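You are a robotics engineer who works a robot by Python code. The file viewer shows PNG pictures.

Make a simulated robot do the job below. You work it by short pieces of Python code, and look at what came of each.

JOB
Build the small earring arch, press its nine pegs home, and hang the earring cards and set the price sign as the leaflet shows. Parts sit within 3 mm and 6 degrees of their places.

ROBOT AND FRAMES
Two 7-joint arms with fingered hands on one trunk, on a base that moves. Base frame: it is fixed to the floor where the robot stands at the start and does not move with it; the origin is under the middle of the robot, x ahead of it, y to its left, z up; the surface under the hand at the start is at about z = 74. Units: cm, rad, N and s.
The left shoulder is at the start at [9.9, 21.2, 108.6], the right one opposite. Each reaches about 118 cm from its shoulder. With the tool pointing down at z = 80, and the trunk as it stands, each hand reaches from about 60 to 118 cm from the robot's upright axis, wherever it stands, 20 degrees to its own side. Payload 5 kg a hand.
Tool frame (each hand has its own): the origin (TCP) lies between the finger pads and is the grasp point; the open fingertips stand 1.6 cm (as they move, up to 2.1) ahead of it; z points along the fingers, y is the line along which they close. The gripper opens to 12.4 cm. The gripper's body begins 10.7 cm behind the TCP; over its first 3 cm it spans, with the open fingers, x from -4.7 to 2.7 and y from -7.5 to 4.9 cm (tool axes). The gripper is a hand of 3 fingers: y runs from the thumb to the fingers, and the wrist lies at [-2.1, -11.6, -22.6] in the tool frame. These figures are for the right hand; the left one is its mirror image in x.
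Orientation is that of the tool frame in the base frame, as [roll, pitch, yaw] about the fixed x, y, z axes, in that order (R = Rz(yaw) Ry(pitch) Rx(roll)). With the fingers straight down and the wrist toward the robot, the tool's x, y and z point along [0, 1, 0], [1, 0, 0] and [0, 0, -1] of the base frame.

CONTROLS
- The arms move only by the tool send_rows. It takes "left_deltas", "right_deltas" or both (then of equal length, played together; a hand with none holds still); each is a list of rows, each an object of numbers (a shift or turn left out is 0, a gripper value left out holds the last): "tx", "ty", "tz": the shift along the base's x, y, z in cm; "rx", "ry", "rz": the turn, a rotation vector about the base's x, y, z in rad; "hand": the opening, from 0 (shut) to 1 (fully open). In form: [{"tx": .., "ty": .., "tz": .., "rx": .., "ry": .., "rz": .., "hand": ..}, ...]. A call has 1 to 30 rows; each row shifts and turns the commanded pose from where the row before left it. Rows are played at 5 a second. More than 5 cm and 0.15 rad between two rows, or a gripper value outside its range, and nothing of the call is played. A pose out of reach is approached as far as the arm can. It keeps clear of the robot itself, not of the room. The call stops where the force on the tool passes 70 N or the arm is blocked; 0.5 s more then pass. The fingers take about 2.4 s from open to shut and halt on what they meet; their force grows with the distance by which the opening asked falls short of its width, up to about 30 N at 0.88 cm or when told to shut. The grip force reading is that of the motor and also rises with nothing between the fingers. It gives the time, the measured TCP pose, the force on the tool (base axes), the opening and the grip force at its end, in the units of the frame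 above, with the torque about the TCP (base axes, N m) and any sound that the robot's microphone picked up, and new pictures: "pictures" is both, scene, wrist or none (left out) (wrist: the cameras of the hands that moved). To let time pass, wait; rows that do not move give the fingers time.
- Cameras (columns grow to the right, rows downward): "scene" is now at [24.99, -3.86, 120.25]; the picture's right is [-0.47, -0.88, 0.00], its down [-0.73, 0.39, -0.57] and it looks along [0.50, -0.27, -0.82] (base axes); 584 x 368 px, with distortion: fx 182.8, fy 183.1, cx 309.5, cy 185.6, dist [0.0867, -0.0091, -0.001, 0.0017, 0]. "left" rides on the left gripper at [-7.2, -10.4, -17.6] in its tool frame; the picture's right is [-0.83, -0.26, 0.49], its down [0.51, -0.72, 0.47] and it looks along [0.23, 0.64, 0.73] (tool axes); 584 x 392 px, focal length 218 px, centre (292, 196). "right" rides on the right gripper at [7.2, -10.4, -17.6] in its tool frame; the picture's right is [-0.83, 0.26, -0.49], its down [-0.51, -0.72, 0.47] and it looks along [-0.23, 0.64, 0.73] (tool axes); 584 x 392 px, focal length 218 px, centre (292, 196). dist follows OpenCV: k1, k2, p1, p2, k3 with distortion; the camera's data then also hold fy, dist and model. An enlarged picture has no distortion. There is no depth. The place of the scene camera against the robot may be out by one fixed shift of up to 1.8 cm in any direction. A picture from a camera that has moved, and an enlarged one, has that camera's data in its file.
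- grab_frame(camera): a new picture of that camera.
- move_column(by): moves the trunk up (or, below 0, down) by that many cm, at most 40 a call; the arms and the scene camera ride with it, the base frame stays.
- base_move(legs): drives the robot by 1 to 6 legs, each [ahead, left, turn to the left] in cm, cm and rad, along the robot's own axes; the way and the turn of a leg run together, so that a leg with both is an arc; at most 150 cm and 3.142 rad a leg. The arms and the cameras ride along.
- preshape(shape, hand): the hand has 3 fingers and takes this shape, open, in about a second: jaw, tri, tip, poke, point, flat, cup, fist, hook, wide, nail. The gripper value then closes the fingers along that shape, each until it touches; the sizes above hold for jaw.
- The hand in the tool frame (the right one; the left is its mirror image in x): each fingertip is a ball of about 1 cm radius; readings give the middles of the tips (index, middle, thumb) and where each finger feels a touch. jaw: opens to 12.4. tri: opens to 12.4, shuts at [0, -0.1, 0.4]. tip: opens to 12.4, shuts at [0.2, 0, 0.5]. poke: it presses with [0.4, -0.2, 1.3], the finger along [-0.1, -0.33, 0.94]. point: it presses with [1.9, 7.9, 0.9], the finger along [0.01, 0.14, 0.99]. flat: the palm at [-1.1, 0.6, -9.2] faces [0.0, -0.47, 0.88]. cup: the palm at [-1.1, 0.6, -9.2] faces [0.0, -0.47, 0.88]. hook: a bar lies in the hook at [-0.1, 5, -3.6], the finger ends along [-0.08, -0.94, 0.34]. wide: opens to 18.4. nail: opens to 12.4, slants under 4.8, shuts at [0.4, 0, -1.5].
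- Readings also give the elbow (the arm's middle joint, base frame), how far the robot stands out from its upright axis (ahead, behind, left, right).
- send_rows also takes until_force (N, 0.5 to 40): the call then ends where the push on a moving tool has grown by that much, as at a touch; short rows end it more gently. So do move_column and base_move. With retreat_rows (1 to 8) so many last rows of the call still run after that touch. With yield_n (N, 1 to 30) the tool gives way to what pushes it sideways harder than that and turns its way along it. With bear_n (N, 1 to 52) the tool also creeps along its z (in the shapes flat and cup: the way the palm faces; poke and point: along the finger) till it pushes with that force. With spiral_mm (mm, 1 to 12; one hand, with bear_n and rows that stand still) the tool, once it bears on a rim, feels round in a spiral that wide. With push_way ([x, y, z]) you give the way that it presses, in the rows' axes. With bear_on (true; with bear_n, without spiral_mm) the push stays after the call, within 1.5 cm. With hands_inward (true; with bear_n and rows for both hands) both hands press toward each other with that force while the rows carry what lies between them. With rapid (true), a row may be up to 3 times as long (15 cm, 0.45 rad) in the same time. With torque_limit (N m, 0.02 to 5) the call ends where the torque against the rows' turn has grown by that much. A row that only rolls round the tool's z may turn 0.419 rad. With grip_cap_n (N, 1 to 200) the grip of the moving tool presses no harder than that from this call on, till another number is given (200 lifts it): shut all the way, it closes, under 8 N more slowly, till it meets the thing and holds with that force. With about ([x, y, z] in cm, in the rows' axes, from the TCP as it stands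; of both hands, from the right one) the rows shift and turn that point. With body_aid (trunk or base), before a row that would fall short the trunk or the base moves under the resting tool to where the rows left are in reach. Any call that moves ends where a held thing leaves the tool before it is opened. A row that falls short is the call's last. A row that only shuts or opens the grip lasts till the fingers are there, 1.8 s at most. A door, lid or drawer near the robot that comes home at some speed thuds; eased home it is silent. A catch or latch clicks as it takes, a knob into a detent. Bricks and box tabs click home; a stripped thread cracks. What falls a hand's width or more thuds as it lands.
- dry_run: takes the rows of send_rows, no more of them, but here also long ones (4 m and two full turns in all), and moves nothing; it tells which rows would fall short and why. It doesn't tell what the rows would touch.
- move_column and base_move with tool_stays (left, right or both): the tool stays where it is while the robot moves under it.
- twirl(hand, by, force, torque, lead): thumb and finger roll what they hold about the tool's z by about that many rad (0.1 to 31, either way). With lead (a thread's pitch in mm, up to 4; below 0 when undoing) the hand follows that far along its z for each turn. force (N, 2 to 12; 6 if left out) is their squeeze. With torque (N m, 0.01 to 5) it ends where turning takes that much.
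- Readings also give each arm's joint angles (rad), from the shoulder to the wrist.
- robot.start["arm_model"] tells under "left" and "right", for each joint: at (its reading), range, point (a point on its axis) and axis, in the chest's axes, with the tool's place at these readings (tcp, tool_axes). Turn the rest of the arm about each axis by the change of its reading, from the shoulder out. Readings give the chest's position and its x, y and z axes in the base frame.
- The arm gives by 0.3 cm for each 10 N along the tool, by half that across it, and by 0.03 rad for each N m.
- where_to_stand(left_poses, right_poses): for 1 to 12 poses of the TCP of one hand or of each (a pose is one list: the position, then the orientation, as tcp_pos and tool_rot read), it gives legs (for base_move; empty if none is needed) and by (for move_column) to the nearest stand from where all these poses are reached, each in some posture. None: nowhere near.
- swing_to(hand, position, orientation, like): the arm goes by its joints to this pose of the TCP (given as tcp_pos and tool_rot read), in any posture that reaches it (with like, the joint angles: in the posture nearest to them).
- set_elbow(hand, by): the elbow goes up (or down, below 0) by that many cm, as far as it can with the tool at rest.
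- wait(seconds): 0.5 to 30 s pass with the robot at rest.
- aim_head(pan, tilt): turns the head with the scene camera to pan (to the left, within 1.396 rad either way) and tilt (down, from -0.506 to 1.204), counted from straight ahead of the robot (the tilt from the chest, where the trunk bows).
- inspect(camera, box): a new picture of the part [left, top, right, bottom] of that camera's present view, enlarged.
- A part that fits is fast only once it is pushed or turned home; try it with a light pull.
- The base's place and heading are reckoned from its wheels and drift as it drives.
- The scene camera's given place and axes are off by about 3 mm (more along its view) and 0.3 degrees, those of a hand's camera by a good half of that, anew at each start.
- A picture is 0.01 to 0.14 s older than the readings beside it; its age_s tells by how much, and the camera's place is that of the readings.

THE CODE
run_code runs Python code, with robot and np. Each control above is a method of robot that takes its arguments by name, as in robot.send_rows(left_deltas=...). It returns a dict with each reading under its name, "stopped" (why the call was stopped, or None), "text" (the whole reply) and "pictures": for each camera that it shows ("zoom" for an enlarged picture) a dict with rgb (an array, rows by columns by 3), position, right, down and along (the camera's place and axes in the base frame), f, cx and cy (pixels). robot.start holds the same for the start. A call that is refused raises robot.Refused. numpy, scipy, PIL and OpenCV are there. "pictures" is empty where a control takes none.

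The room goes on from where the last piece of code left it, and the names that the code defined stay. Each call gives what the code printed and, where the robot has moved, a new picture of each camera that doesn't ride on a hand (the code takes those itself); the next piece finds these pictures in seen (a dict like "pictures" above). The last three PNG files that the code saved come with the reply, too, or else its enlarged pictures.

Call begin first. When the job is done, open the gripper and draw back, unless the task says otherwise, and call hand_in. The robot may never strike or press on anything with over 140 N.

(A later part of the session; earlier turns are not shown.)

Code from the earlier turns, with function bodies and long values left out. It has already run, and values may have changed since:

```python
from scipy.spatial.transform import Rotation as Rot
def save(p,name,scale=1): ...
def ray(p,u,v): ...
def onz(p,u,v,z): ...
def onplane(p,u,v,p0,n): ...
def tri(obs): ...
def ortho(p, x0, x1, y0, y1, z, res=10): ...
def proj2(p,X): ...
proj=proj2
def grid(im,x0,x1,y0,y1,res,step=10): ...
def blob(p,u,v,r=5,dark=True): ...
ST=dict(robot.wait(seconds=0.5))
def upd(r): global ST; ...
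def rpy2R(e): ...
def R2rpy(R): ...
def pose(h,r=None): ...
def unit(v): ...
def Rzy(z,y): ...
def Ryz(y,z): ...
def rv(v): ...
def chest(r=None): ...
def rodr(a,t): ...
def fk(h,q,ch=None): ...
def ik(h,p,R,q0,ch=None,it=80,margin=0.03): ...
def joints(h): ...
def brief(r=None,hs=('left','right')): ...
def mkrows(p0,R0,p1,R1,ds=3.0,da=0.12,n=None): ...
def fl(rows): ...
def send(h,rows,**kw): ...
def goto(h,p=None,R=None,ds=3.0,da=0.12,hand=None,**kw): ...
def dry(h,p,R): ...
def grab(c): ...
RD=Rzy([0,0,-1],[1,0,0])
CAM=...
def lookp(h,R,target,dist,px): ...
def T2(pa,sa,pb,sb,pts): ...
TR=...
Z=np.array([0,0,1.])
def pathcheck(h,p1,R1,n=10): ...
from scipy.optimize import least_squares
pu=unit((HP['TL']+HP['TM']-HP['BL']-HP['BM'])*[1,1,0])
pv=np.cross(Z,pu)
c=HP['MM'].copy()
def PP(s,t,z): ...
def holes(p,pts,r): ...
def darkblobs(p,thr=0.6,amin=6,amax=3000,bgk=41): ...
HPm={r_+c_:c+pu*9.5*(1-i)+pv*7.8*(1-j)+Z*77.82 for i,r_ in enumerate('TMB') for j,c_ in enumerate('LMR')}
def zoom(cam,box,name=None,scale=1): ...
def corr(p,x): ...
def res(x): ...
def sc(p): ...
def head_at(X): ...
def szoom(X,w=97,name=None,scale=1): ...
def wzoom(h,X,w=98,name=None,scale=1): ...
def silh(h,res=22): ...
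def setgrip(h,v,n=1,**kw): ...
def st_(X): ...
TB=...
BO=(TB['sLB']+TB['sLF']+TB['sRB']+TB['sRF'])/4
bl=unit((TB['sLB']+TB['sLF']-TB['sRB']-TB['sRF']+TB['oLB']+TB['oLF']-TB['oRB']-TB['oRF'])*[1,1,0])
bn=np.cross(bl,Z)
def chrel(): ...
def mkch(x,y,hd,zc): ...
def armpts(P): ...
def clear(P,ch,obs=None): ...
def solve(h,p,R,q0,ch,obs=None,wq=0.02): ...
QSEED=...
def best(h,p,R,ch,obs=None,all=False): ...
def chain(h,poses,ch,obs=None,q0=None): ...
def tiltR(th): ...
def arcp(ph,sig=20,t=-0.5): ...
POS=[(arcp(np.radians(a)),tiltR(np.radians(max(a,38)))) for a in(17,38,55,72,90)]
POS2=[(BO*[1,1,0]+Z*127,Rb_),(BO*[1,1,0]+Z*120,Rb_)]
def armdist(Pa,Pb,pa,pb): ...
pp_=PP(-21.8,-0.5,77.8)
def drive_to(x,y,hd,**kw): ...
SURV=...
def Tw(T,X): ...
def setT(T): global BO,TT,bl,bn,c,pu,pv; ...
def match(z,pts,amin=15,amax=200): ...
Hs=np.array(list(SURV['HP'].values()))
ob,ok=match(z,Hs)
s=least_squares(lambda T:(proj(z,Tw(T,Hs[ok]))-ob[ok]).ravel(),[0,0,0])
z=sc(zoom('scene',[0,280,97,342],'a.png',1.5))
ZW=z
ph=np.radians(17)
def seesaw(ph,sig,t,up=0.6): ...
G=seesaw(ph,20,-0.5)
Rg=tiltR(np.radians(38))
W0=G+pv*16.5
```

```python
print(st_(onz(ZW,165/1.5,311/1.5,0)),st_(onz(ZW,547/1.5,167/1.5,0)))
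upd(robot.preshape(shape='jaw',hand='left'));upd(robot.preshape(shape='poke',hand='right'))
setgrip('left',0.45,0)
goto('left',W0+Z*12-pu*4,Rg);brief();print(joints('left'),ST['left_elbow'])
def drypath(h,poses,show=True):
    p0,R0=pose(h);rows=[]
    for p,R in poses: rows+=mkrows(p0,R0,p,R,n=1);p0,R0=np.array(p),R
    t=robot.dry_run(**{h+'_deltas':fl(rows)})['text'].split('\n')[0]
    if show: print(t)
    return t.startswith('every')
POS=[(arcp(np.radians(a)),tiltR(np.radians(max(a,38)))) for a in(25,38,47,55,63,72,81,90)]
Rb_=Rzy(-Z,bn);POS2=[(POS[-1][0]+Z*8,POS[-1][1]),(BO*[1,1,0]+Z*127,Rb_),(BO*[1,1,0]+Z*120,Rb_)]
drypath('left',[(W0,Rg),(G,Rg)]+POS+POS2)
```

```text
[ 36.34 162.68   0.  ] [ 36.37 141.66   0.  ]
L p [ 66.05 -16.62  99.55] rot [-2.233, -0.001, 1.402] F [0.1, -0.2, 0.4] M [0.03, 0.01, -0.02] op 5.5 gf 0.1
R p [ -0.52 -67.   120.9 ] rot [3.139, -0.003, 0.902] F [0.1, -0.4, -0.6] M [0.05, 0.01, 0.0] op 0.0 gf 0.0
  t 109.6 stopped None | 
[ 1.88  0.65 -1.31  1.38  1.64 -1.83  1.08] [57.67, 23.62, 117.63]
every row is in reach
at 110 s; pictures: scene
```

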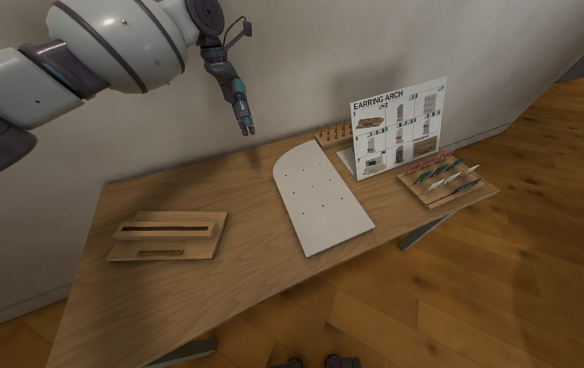

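```python
Rp=rv([0,0,1.2])@RD
pk=np.array([0.4,-0.2,1.3])
tp=PP(-21.6,-0.5,77.8)-Rp@pk
if drypath('right',[(tp+Z*14,Rp),(tp,Rp),(tp-Z*2,Rp)]):
    goto('right',tp+Z*14,Rp,ds=4);goto('right',tp+Z*1.5,Rp);brief();print(ST['right_elbow'],ST['right_fingertips'])
    send('right',[{'tz':-0.25}]*12,until_force=2);brief()
    szoom(PP(-18,0,79),w=110,name='a.png',scale=1.5)
```

```text
every row is in reach
L p [ 65.92 -16.6   99.63] rot [-2.235, -0.002, 1.398] F [0.3, 0.0, -1.0] M [0.02, 0.05, 0.0] op 5.5 gf 0.0
R p [ 28.43 -26.61  80.54] rot [-3.14, -0.002, 2.771] F [1.0, -0.9, 0.3] M [-0.04, 0.0, 0.0] op 0.0 gf 0.0
  t 115.6 stopped None | 
[-13.95, -53.39, 92.83] [[0.51, 0.05, 0.34], [-1.34, -0.51, -5.63], [0.78, -0.49, -4.95]]
STOP: stopped in row 7 (right hand): the force on the tool changed by as much as was asked; the commanded pose now lies on the row's line, as far along as the tool got
L p [ 65.92 -16.6   99.63] rot [-2.235, -0.002, 1.398] F [0.3, -0.9, 0.7] M [-0.02, 0.06, 0.0] op 5.5 gf 0.1
R p [ 28.26 -26.72  79.26] rot [3.139, -0.004, 2.77] F [0.0, 0.5, 0.4] M [-0.01, -0.04, 0.02] op 0.0 gf 0.0
  t 117.5 stopped stopped in row 7 (right hand): the force on the tool changed by as much as was asked; the commanded pose now lies on the row's line, as far along as the tool got | right_touch: [[0.8, 0.37, 1.49], -, -] | stopped in row 7 (right hand): the force on the tool changed by as much as was asked; the commanded pose now lies on the row's line, as far along as the tool got
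at 118 s; pictures: scene, a.png
```

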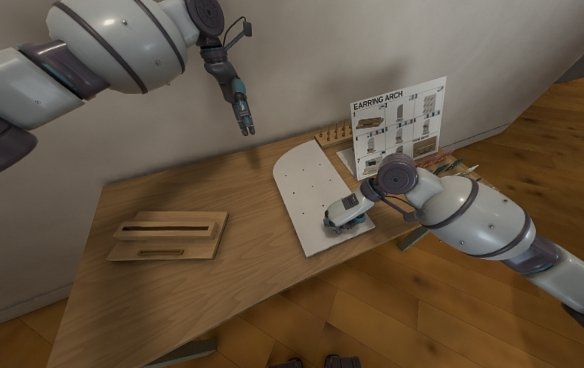

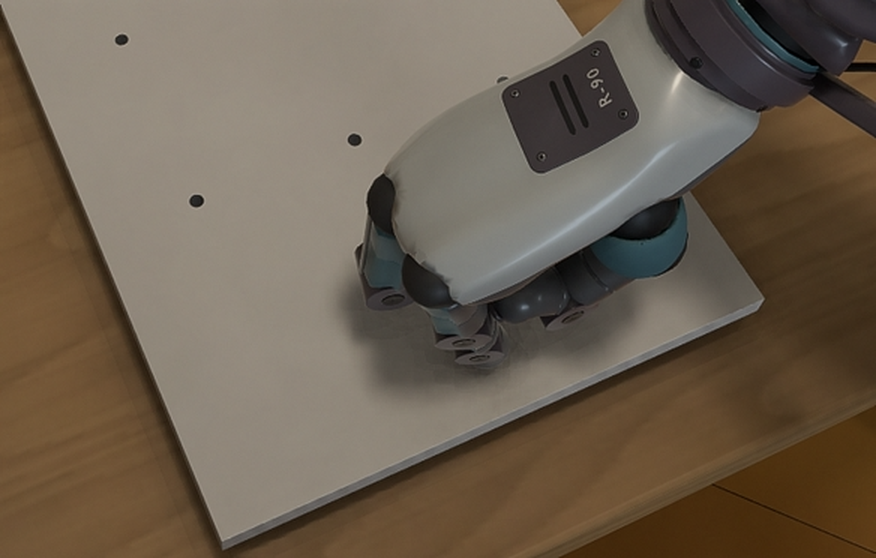

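```python
def vrow(d,**k): return dict(tx=d[0],ty=d[1],tz=d[2],**k)
for k in range(3):
    r=send('right',[vrow(-Z*0.1-pu*0.015)]*5+[{},{}]);print(np.array(ST['right_tcp_pos']),ST['right_mean force'],ST['right_fingertips'][0],ST.get('right_touch'))
    if np.linalg.norm(ST['right_mean force'])>35: break
Lq=grab('left');save(Lq,'a.png',1.5)
```

```text
[ 28.28 -26.69  79.21] [1.66, 1.65, 12.03] [0.51, 0.05, 0.22] [[0.82, 0.45, 1.49], None, None]
[ 28.28 -26.72  78.7 ] [3.27, 4.34, 12.46] [0.61, -0.89, -0.19] [[0.99, -0.82, 1.15], None, None]
[ 28.24 -26.58  78.33] [3.5, 3.81, 15.53] [0.77, -0.95, -0.14] [[1.1, -0.95, 1.06], None, None]
at 122 s; pictures: scene, a.png
```

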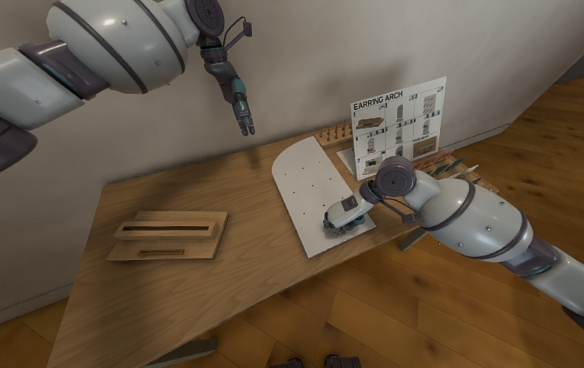

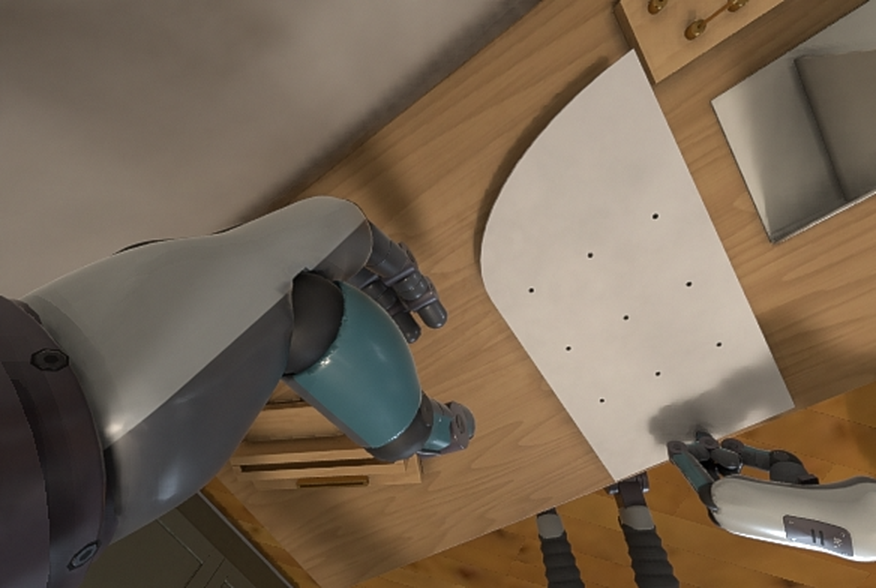

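```python
HM=np.array([[9.5*(1-i),7.8*(1-j),0] for i in range(3) for j in range(3)])
PNL=[c+Z*77.82,np.stack([pu,pv,Z],1)]
def pnl(X,P=None): P=P or PNL;return (P[1]@np.array(X,float).T).T+P[0]
def fitpanel(views,P0=None,upd_=True,verbose=True):
    global PNL
    P0=P0 or PNL;obs=[]
    for z,amin,amax in views:
        ob,ok=match2(z,pnl(HM,P0),amin,amax);obs.append((z,ob,ok))
    def mk(x): return [P0[0]+x[:3],rv(x[3:])@P0[1]]
    def f(x): return np.concatenate([(proj(z,pnl(HM[ok],mk(x)))-ob[ok]).ravel() for z,ob,ok in obs])
    s=least_squares(f,np.zeros(6),loss='soft_l1');P=mk(s.x)
    if verbose: print('fit n',[int(o[2].sum()) for o in obs],'rms',round(float(np.std(s.fun)),2),'mid',P[0],'up',np.round(P[1][:,0],3).tolist(),'left',np.round(P[1][:,1],3).tolist())
    if upd_: PNL=P
    return P
def match2(z,pts,amin,amax):
    b=np.array([x for x in darkblobs(z) if amin<=x[2]<amax]);pr=proj(z,pts);bst=None
    sp=np.sort(np.linalg.norm(pr[:,None]-pr[None],axis=2),1)[:,1].min()*0.3
    for i in range(len(b)):
      for j in range(len(pr)):
        sh=b[i,:2]-pr[j]
        d=np.linalg.norm(pr[:,None]+sh-b[None,:,:2],axis=2)
        cs=np.minimum(d.min(1),sp).sum()+0.05*np.linalg.norm(sh)
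        if bst is None or cs<bst[0]: bst=(cs,d.argmin(1),d.min(1)<sp)
    return b[bst[1],:2],bst[2]
def lookpanel():
    v=[(szoom(PNL[0],w=130),15,300),(wzoom('left',PNL[0],w=220),8,300)]
    P=fitpanel(v);print('  tilt',np.degrees(np.arcsin(P[1][2,0])),'bottom',st_(pnl([-23.6,0,-1.2])),'roll',np.degrees(np.arcsin(P[1][2,1])),'yaw',np.degrees(np.arcsin(P[1][:,1]@pu)))
lookpanel()
for k in range(2):
    r=send('right',[vrow(-Z*0.1-pu*0.015)]*5+[{},{}]);print(np.array(ST['right_tcp_pos']),ST['right_mean force'],ST['right_fingertips'][0],ST.get('right_touch'))
    lookpanel()
    if np.linalg.norm(ST['right_mean force'])>25: break
```

```text
fit n [9, 9] rms 1.0 mid [ 48.81 -29.64  79.01] up [0.987, -0.146, 0.063] left [0.145, 0.989, 0.008]
  tilt 3.6308938605948624 bottom [-23.97  -0.29  76.32] roll 0.4481914460263314 yaw -1.4002011992676053
[ 28.15 -26.53  77.91] [0.58, 4.01, 16.51] [0.62, -1.11, -0.14] [[0.63, -1.05, 0.82], None, None]
fit n [9, 9] rms 0.98 mid [ 48.59 -29.6   80.31] up [0.978, -0.143, 0.149] left [0.144, 0.99, 0.006]
  tilt 8.558117325510866 bottom [-23.88  -0.3   75.61] roll 0.31718360030151244 yaw -1.4686044235976614
[ 28.06 -26.63  77.5 ] [-2.32, 4.57, 18.68] [0.77, -1.0, -0.07] [[-0.08, -1.01, 0.91], None, None]
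fit n [9, 9] rms 1.47 mid [ 48.39 -29.46  81.24] up [0.967, -0.14, 0.211] left [0.142, 0.99, 0.003]
  tilt 12.196057054130542 bottom [-23.75  -0.25  75.08] roll 0.1535419985127465 yaw -1.5824762979952114
at 126 s; pictures: scene, 194_zoom.png, 197_zoom.png, 199_zoom.png
```

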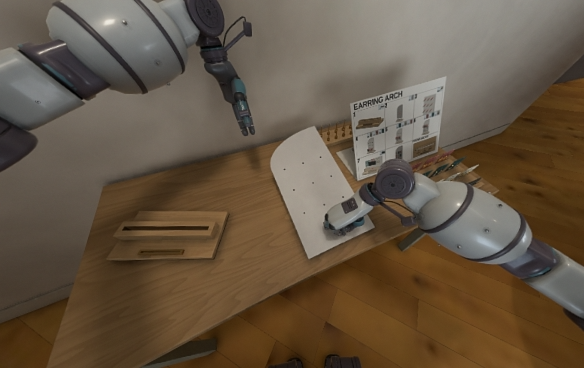

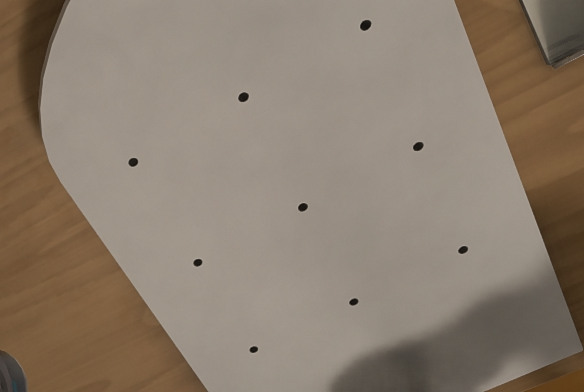

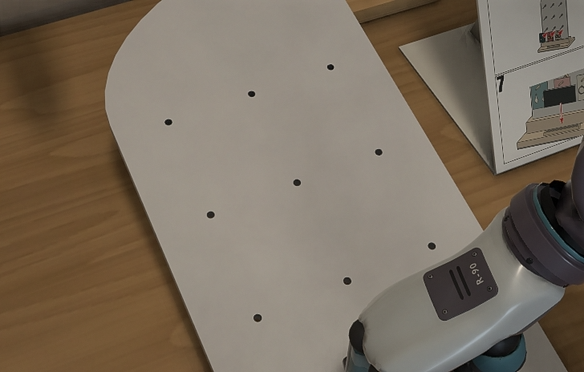

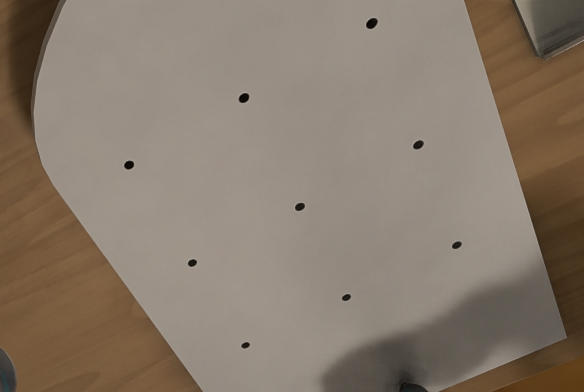

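```python
for k in range(2):
    r=send('right',[vrow(-Z*0.08-pu*0.05+pv*0.02)]*4+[{},{}]);print(np.array(ST['right_tcp_pos']),ST['right_mean force'],ST['right_fingertips'][0],ST.get('right_touch'))
    lookpanel()
    if np.linalg.norm(ST['right_mean force'])>25 or PNL[1][2,0]>np.sin(np.radians(16)): break
```

```text
[ 27.88 -26.57  77.16] [0.78, 0.29, 17.59] [0.73, -1.17, -0.2] [[0.07, -1.07, 0.81], None, None]
fit n [9, 9] rms 1.44 mid [ 48.1  -29.43  81.99] up [0.955, -0.138, 0.261] left [0.143, 0.99, 0.001]
  tilt 15.124369538170544 bottom [-23.7   -0.25  74.67] roll 0.07309118774910081 yaw -1.5373204992229093
[ 27.66 -26.52  76.73] [0.34, 1.31, 16.19] [0.73, -1.17, -0.2] [[-0.02, -1.08, 0.81], None, None]
fit n [9, 9] rms 1.49 mid [ 47.8  -29.38  82.74] up [0.941, -0.136, 0.311] left [0.143, 0.99, -0.0]
  tilt 18.130495214443535 bottom [-23.59  -0.25  74.26] roll -0.010909945764421185 yaw -1.5246281021007027
at 128 s; pictures: scene, 205_zoom.png, 208_zoom.png, 210_zoom.png
```

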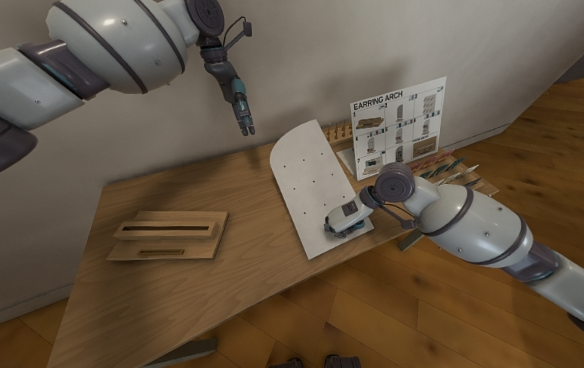

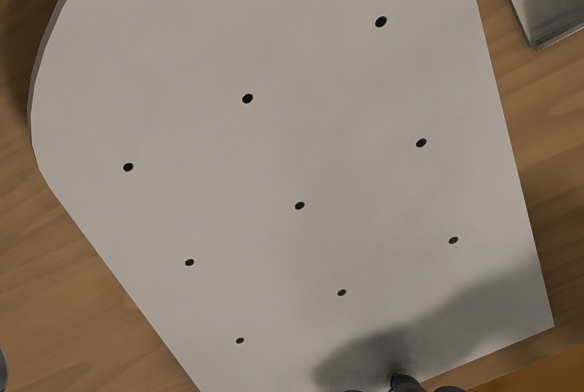

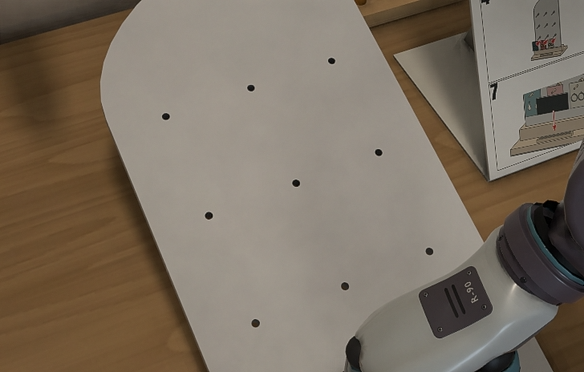

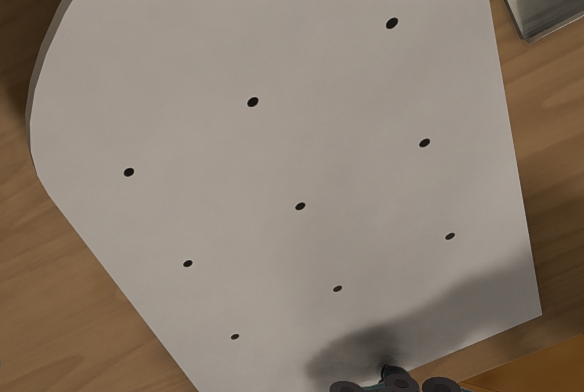

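```python
ql=unit(PNL[1][:,1]*[1,1,0]);qu=np.cross(ql,Z)
def tiltR(th): return Rzy(-qu*np.cos(th)-Z*np.sin(th),qu*np.sin(th)-Z*np.cos(th))
Rg=tiltR(np.radians(36))
G=pnl([19.6,-0.5,-0.6])-Rg[:,2]*0.45;W0=G+ql*16
print(G,st_(G+Rg@[2.1,-11.6,-22.6]),st_(W0+Rg@[2.1,-11.6,-22.6]))
if drypath('left',[(W0+Z*5,Rg),(W0,Rg),(G,Rg)]):
    goto('left',W0+Z*5,Rg,ds=2);goto('left',W0,Rg,ds=2);brief()
    r=goto('left',G,Rg,ds=0.6,until_force=4);brief()
    save(grab('left'),'a.png',1.5);szoom(G,w=110,name='b.png',scale=1.5)
```

```text
[ 66.71 -32.62  88.54] [ 29.04   2.76 111.21] [ 28.62  18.75 111.21]
every row is in reach
L p [ 68.98 -16.68  88.48] rot [-2.196, 0.004, 1.425] F [-0.1, -0.6, 0.4] M [0.03, 0.01, 0.0] op 5.53 gf 0.1
R p [ 27.67 -26.49  76.72] rot [-3.138, 0.001, 2.772] F [0.4, 1.4, 15.8] M [-0.19, 0.06, -0.01] op 0.0 gf 0.2
  t 131.4 stopped None | right_touch: [[0.02, -1.21, 0.79], -, -]
L p [ 66.66 -32.52  88.56] rot [-2.198, -0.003, 1.428] F [-0.6, 0.4, 0.4] M [-0.01, -0.03, -0.01] op 5.53 gf 0.0
R p [ 27.65 -26.5   76.71] rot [-3.138, 0.001, 2.772] F [-0.4, 1.8, 16.4] M [-0.2, 0.03, 0.01] op 0.0 gf 0.1
  t 138.3 stopped None | right_touch: [[-0.01, -1.18, 0.74], -, -]
at 138 s; pictures: scene, a.png, b.png
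```

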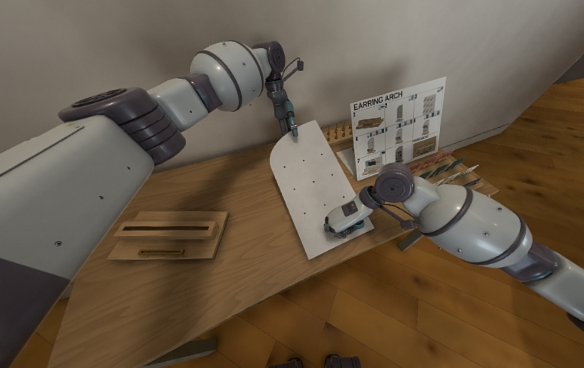

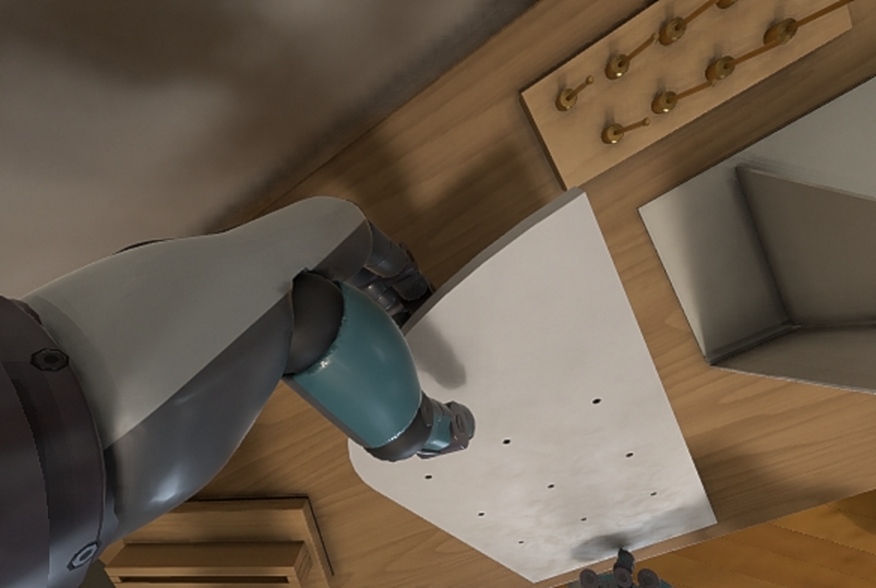

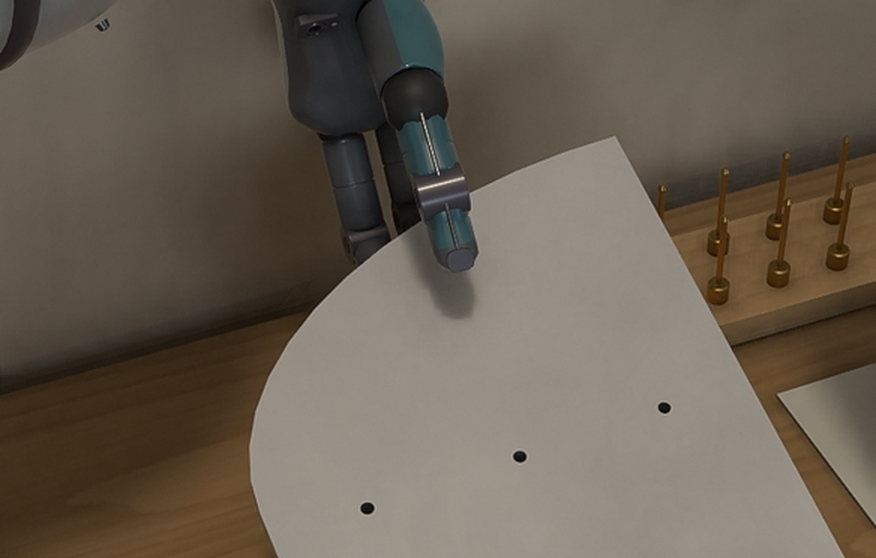

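```python
G=G-PNL[1][:,0]*0.7
goto('left',G,Rg,ds=0.4)
send('left',[{'hand':0.2},{},{}]);brief(hs=['left'])
send('left',[{'hand':0.0},{},{},{}]);brief();print(ST['left_fingertips'])
lookpanel()
```

```text
L p [ 66.09 -32.54  88.36] rot [-2.198, -0.003, 1.428] F [-0.2, -0.2, -1.3] M [0.01, -0.03, -0.02] op 2.3 gf 0.1
  t 141.0 stopped None | left_mean force: [0.06, 0.05, 0.04] | right_mean force: [-0.28, 1.64, 15.7] | right_touch: [[-0.04, -1.19, 0.79], -, -]
L p [ 65.94 -32.61  88.36] rot [-2.201, 0.002, 1.425] F [-2.4, 0.6, -0.2] M [0.01, 0.11, 0.01] op 0.81 gf 30.2
R p [ 27.67 -26.42  76.7 ] rot [-3.14, -0.001, 2.77] F [-0.7, 0.9, 13.5] M [-0.14, 0.06, -0.03] op 0.0 gf 0.1
  t 142.9 stopped None | left_mean force: [-0.84, 0.07, -0.16] | left_touch: [[-0.68, 0.76, 0.36], [1.49, 0.73, 0.19], [0.03, -0.59, 0.51]] | right_mean force: [-0.59, 1.53, 14.58] | right_touch: [[0.0, -1.18, 0.79], -, -]
[[-0.66, 1.43, 0.44], [1.52, 1.56, 0.5], [0.11, -1.34, 0.31]]
fit n [9, 9] rms 1.08 mid [ 47.7  -29.46  82.88] up [0.939, -0.132, 0.318] left [0.141, 0.99, -0.006]
  tilt 18.53481008116863 bottom [-23.62  -0.44  74.24] roll -0.3716502129870256 yaw -1.6456420564707503
at 143 s; pictures: scene, 224_zoom.png, 226_zoom.png
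```

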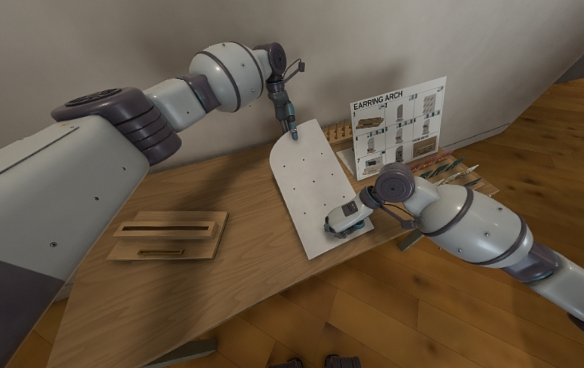

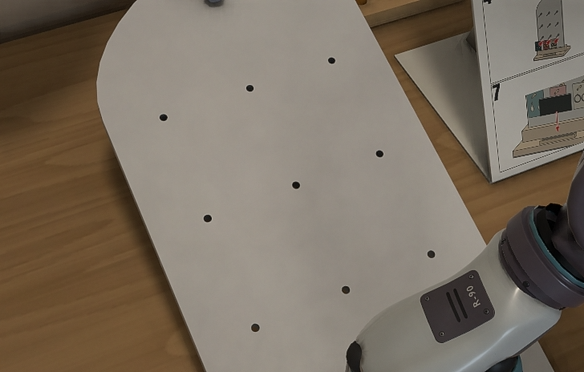

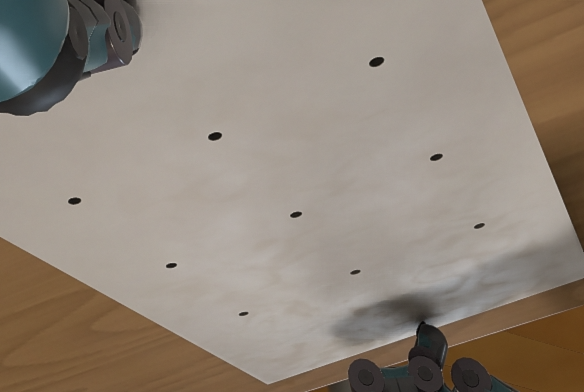

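```python
send('right',[{'tz':0.2}]*6+[{'tz':1.5}]*6);brief()
goto('right',[18,-58,98],Rp);brief(hs=['left']);print(ST['right_elbow'])
lookpanel()
def arc(dphi,dtool,n):
    piv=pnl([-23.6,0,-1.15]);p0,R0=pose('left');rows=[];pp=p0
    for k in range(1,n+1):
        p=piv+rv(-ql*dphi*k/n)@(p0-piv);w=-ql*dtool/n
        rows.append(dict(tx=p[0]-pp[0],ty=p[1]-pp[1],tz=p[2]-pp[2],rx=w[0],ry=w[1],rz=w[2]));pp=p
    return rows
send('left',arc(np.radians(17.5),0,14)+[{},{}]);brief(hs=['left']);print(ST['left_fingertips'])
lookpanel()
```

```text
L p [ 66.09 -32.73  88.16] rot [-2.2, 0.003, 1.427] F [0.6, 0.8, 0.0] M [-0.03, 0.18, 0.0] op 0.81 gf 29.8
R p [ 27.54 -26.24  86.35] rot [3.14, -0.002, 2.771] F [0.1, -0.2, -0.6] M [-0.01, 0.0, 0.04] op 0.0 gf 0.1
  t 145.8 stopped None | left_touch: [[-0.59, 0.78, 0.3], [1.6, 0.78, 0.2], [0.12, -0.52, 0.47]]
L p [ 66.05 -32.74  88.15] rot [-2.2, 0.003, 1.429] F [0.1, 0.2, -1.0] M [0.01, 0.12, 0.04] op 0.8 gf 29.9
  t 148.6 stopped None | left_touch: [[-0.72, 0.79, 0.29], [1.54, 0.76, 0.18], [0.02, -0.6, 0.49]]
[-26.37, -60.89, 112.5]
fit n [9, 9] rms 0.91 mid [ 47.78 -29.49  82.82] up [0.94, -0.136, 0.313] left [0.145, 0.989, -0.007]
  tilt 18.21094960684594 bottom [-23.58  -0.37  74.3 ] roll -0.4183026961626836 yaw -1.4132328845694353
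L p [ 60.02 -31.72  99.9 ] rot [-2.2, 0.002, 1.429] F [-0.2, 0.3, -4.0] M [-0.03, -0.19, -0.01] op 0.61 gf 30.0
  t 152.7 stopped None | left_mean force: [-0.27, -0.03, -4.06] | left_touch: [[-0.62, 0.55, 0.4], [1.64, 0.5, 0.4], [0.12, -0.74, 0.3]] | right_mean force: [0.07, 0.18, 0.16]
[[-0.67, 1.19, 0.39], [1.57, 1.27, 0.39], [0.05, -1.39, 0.26]]
fit n [8, 5] rms 36.59 mid [ 43.28 -33.63  91.3 ] up [0.912, -0.173, 0.372] left [0.205, 0.978, -0.047]
  tilt 21.85198323742229 bottom [-26.74  -4.3   81.4 ] roll -2.7087096971771727 yaw 2.0544708183709393
at 153 s; pictures: scene, 233_zoom.png, 236_zoom.png, 238_zoom.png
```

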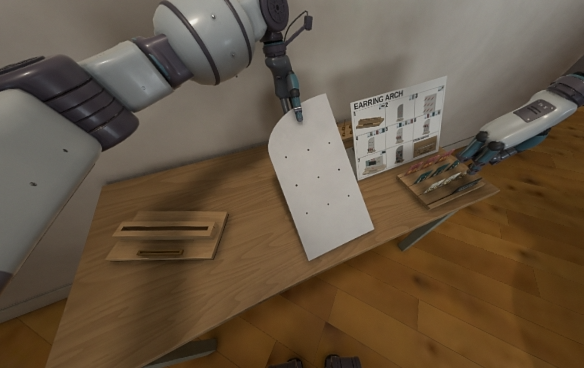

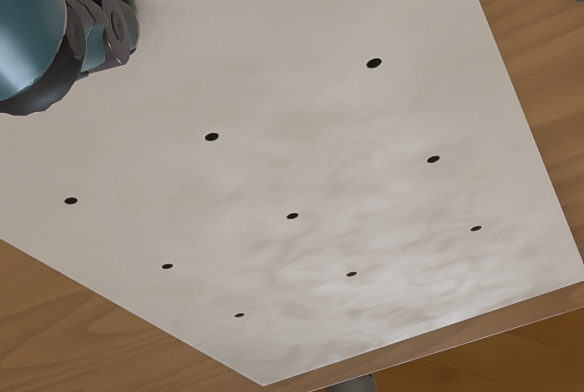

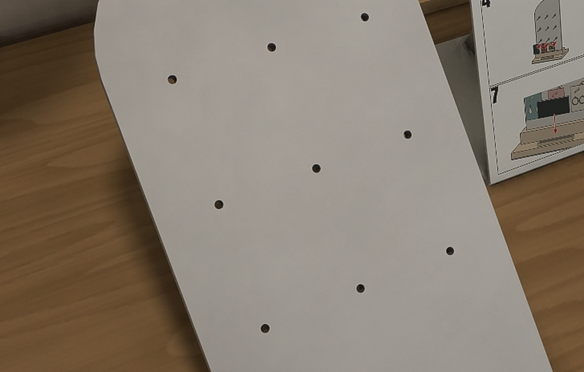

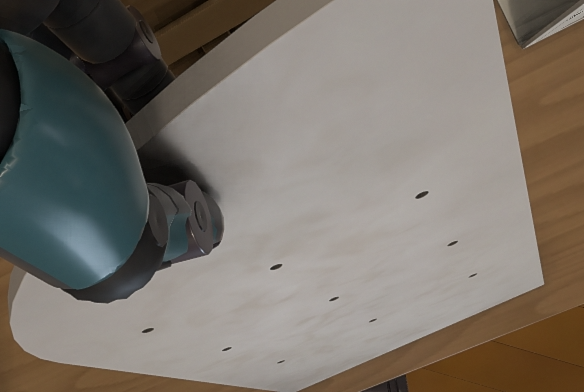

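```python
def guess(ph):
    global PNL
    up=qu*np.cos(ph)+Z*np.sin(ph);Rm=np.stack([up,ql,np.cross(up,ql)],1)
    PNL=[PP(-23.6,-0.37,74.25)-Rm@[-23.6,0,-1.0],Rm]
def lookpanel(w=220):
    v=[(szoom(PNL[0],w=150),12,400),(wzoom('left',PNL[0],w=w),5,300)]
    P=fitpanel(v);print('  tilt',np.degrees(np.arctan2(P[1][2,0],P[1][:,0]@qu)),'bottom',st_(pnl([-23.6,0,-1.0])),'roll',np.degrees(np.arcsin(P[1][2,1])),'yaw',np.degrees(np.arcsin(P[1][:,1]@pu)))
    p,R=pose('left');print('  tcp in panel',P[1].T@(p-P[0]))
def arc(dphi,dtool,n):
    piv=pnl([-23.6,0,-1.0]);piv[2]=74.25;p0,R0=pose('left');rows=[];pp=p0
    for k in range(1,n+1):
        p=piv+rv(-ql*dphi*k/n)@(p0-piv);w=-ql*dtool/n
        rows.append(dict(tx=p[0]-pp[0],ty=p[1]-pp[1],tz=p[2]-pp[2],rx=w[0],ry=w[1],rz=w[2]));pp=p
    return rows
guess(np.radians(35.7));lookpanel(150)
```

```text
fit n [9, 9] rms 1.1 mid [ 44.23 -28.89  89.16] up [0.799, -0.112, 0.591] left [0.139, 0.99, -0.001]
  tilt 36.202257233189094 bottom [-23.59  -0.36  74.42] roll -0.04392654332676959 yaw -1.7689581089330286
  tcp in panel [19.28 -0.61 -0.8 ]
at 153 s; pictures: 241_zoom.png, 243_zoom.png
```

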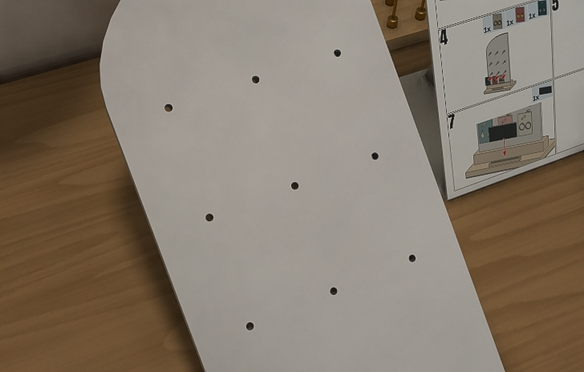

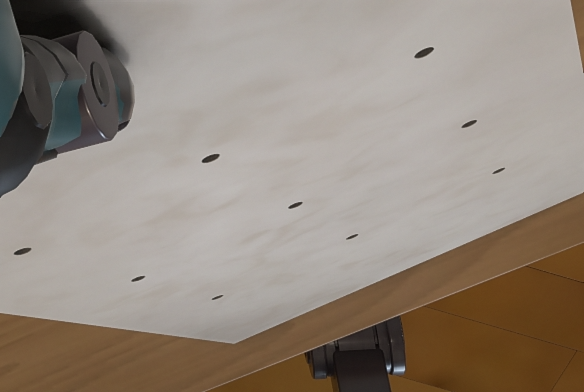

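```python
rows=arc(np.radians(27),np.radians(27),18)
print(robot.dry_run(left_deltas=fl(rows))['text'].split('\n')[0])
send('left',rows+[{},{}]);brief(hs=['left']);print(joints('left'),ST['left_elbow'])
guess(np.radians(63));lookpanel(150)
rows=arc(np.radians(27),np.radians(27),18)
print(robot.dry_run(left_deltas=fl(rows+[{'tz':2}]*4))['text'].split('\n')[0])
```

```text
every row is in reach
L p [ 44.89 -29.61 112.81] rot [-2.669, 0.002, 1.429] F [0.9, -0.1, -0.3] M [0.05, -0.09, -0.01] op 0.52 gf 29.7
  t 156.9 stopped None | left_mean force: [1.24, 0.41, -0.68] | left_touch: [[-0.92, 0.58, 0.36], [1.75, 0.62, 0.49], [-0.01, -0.52, 0.34]] | right_mean force: [-0.2, 0.11, -0.16]
[ 2.19  0.46 -1.42  1.87  1.58 -1.77  1.77] [57.78, 14.51, 129.95]
fit n [9, 9] rms 1.84 mid [ 35.66 -27.65  95.91] up [0.45, -0.069, 0.89] left [0.154, 0.988, -0.002]
  tilt 62.9303391993806 bottom [-23.65  -0.19  74.44] roll -0.1003164642036707 yaw -0.890900506624461
  tcp in panel [19.34 -0.55 -0.7 ]
every row is in reach
at 157 s; pictures: scene, 247_zoom.png, 249_zoom.png
```

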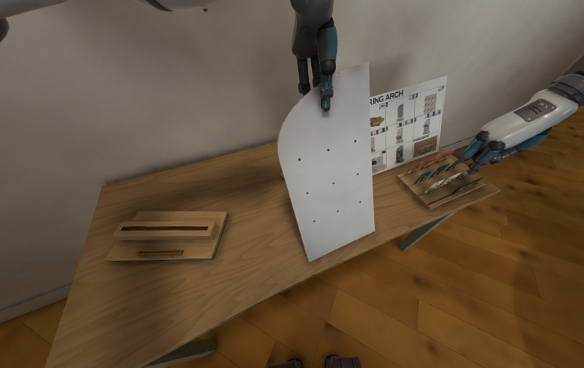

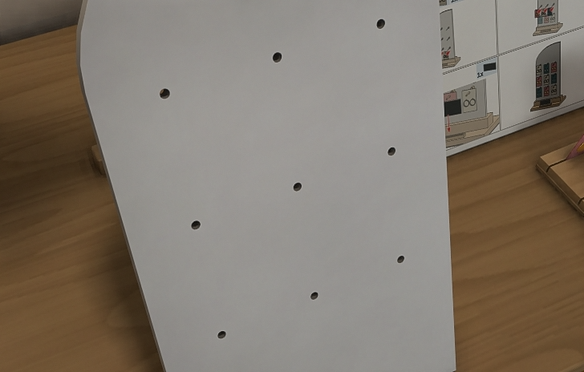

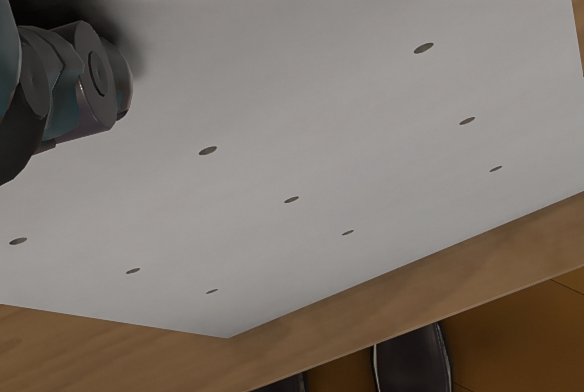

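```python
rows=arc(np.radians(27),np.radians(27),18)
for r_ in rows: r_['tz']+=0.1/18
send('left',rows[:10]+[{},{}]);brief(hs=['left']);print(joints('left'),ST['left_elbow'])
if not ST['stopped']:
    send('left',rows[10:]+[{},{}]);brief(hs=['left']);print(joints('left'),ST['left_elbow'],grab('scene')['position'])
if not ST['stopped']:
    send('left',[{'tz':0.2}]*5+[{},{}]);brief(hs=['left'])
```

```text
L p [ 34.39 -27.92 116.59] rot [-2.932, -0.002, 1.426] F [2.2, -0.8, 0.5] M [-0.02, -0.09, 0.0] op 0.69 gf 29.9
  t 159.5 stopped None | left_mean force: [1.01, 0.46, 1.26] | left_touch: [[-1.09, 0.59, 0.33], [1.63, 0.7, 0.4], [-0.09, -0.58, 0.37]] | right_mean force: [-0.03, -0.08, 0.29]
[ 2.48  0.36 -1.55  2.12  1.62 -1.73  2.1 ] [53.45, 11.15, 142.57]
L p [ 25.52 -26.57 117.52] rot [-3.137, -0.003, 1.426] F [1.1, 1.6, -0.4] M [0.01, -0.08, 0.0] op 0.69 gf 30.3
  t 162.0 stopped None | left_mean force: [0.36, 1.65, -0.29] | left_touch: [[-1.04, 0.52, 0.39], [1.58, 0.68, 0.54], [-0.06, -0.54, 0.37]] | right_mean force: [0.07, 0.15, 0.02]
[ 2.65  0.18 -1.58  2.25  1.67 -1.76  2.38] [47.33, 5.36, 150.83] [ 12.8   -6.33 136.92]
L p [ 25.47 -26.73 118.38] rot [-3.135, -0.004, 1.428] F [-0.6, 0.0, -6.4] M [-0.05, -0.02, -0.01] op 0.68 gf 30.2
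  t 163.4 stopped None | left_mean force: [-0.08, -0.12, -6.29] | left_touch: [[-0.95, 0.61, 0.41], [1.63, 0.68, 0.48], [-0.15, -0.59, 0.33]] | right_mean force: [0.22, -0.13, -0.22]
at 163 s; pictures: scene
```

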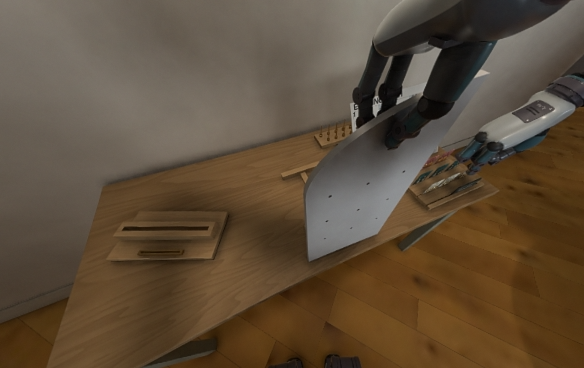

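```python
def smooth(h,p,R,n,**kw):
    p0,R0=pose(h);dp=np.array(p)-p0;w=Rot.from_matrix(R@R0.T).as_rotvec()
    s=np.diff(0.5-0.5*np.cos(np.linspace(0,np.pi,n+1)))
    return send(h,[dict(tx=dp[0]*a,ty=dp[1]*a,tz=dp[2]*a,rx=w[0]*a,ry=w[1]*a,rz=w[2]*a) for a in s],**kw)
p,R=pose('left');Rb_=Rzy(-Z,bn)
A1=p+Z*8.5+pu*2;A2=np.array([48,-14,127]);A3=BO*[1,1,0]-bl*0.55+Z*126
if drypath('left',[(A1,R),(A2,Rzy(-Z,pu+bn)),(A3,Rb_)]):
    smooth('left',A1,R,10);smooth('left',A2,Rzy(-Z,pu+bn),22);brief(hs=['left'])
    smooth('left',A3,Rb_,28);upd(robot.wait(seconds=1.5));brief(hs=['left']);print(joints('left'),ST['left_elbow'])
    head_at(BO+Z*12)
```

```text
every row is in reach
L p [ 47.94 -13.91 126.92] rot [-3.139, 0.002, 1.186] F [0.3, -0.1, -6.2] M [-0.02, -0.03, 0.01] op 0.65 gf 29.8
  t 170.6 stopped None | left_touch: [[-0.9, 0.46, 0.39], [1.65, 0.72, 0.39], [0.18, -0.63, 0.21]]
L p [ 59.39  17.84 125.98] rot [3.138, -0.001, 0.964] F [0.6, -0.6, -6.0] M [-0.04, 0.01, 0.02] op 0.63 gf 30.1
  t 178.2 stopped None | left_mean force: [-0.09, 0.24, -6.5] | left_touch: [[-0.96, 0.56, 0.41], [1.74, 0.57, 0.41], [0.05, -0.61, 0.29]] | right_mean force: [-0.06, -0.14, -0.04]
[ 2.5   1.59 -1.37  2.21  1.62 -1.54  0.54] [35.45, 61.07, 125.54]
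at 180 s; pictures: scene
```

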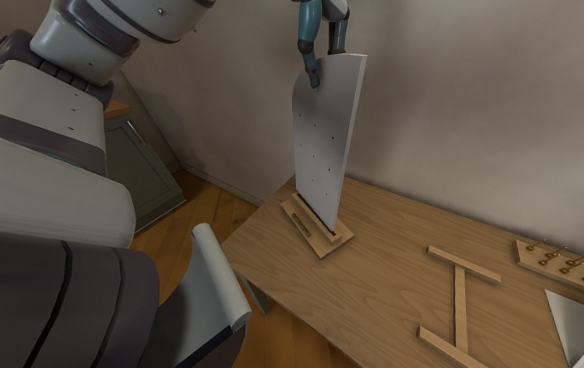

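```python
def BB(n,l,z): return BO*[1,1,0]+bn*n+bl*l+Z*z
def yawR(a,pit=0): return rv([0,0,a])@rv([0,-pit,0])@RD
Rq=yawR(0.35,0.3)
P_=lookp('right',Rq,BB(0,-12.5,81),34,(190,160));print(P_,P_+Rq@CAM['right'][0],[(P_-BO)@bn,(P_-BO)@bl])
if drypath('right',[(P_+Z*8,Rq),(P_,Rq)]):
    goto('right',P_+Z*8,Rq);goto('right',P_,Rq);brief(hs=['right']);print(ST['right_elbow'])
    save(grab('right'),'c.png',1.5)
    Za=wzoom('right',BB(0,-7,81),w=130,name='a.png',scale=2.5)
    Zb=szoom(BB(0,0,81),w=97,name='b.png',scale=2.5)
```

```text
[46.84 -9.66 87.21] [ 30.15  -8.09 100.95] [np.float64(5.293899225708641), np.float64(-30.239523389600794)]
every row is in reach
R p [46.85 -9.78 87.23] rot [2.837, 0.002, 1.92] F [0.0, 0.1, -0.1] M [0.0, -0.06, -0.03] op 0.0 gf 0.0
  t 185.2 stopped None | left_touch: [[-0.99, 0.53, 0.44], [1.7, 0.54, 0.35], [0.01, -0.55, 0.31]]
[0.08, -41.72, 83.92]
at 185 s; pictures: scene, c.png, a.png, b.png
```

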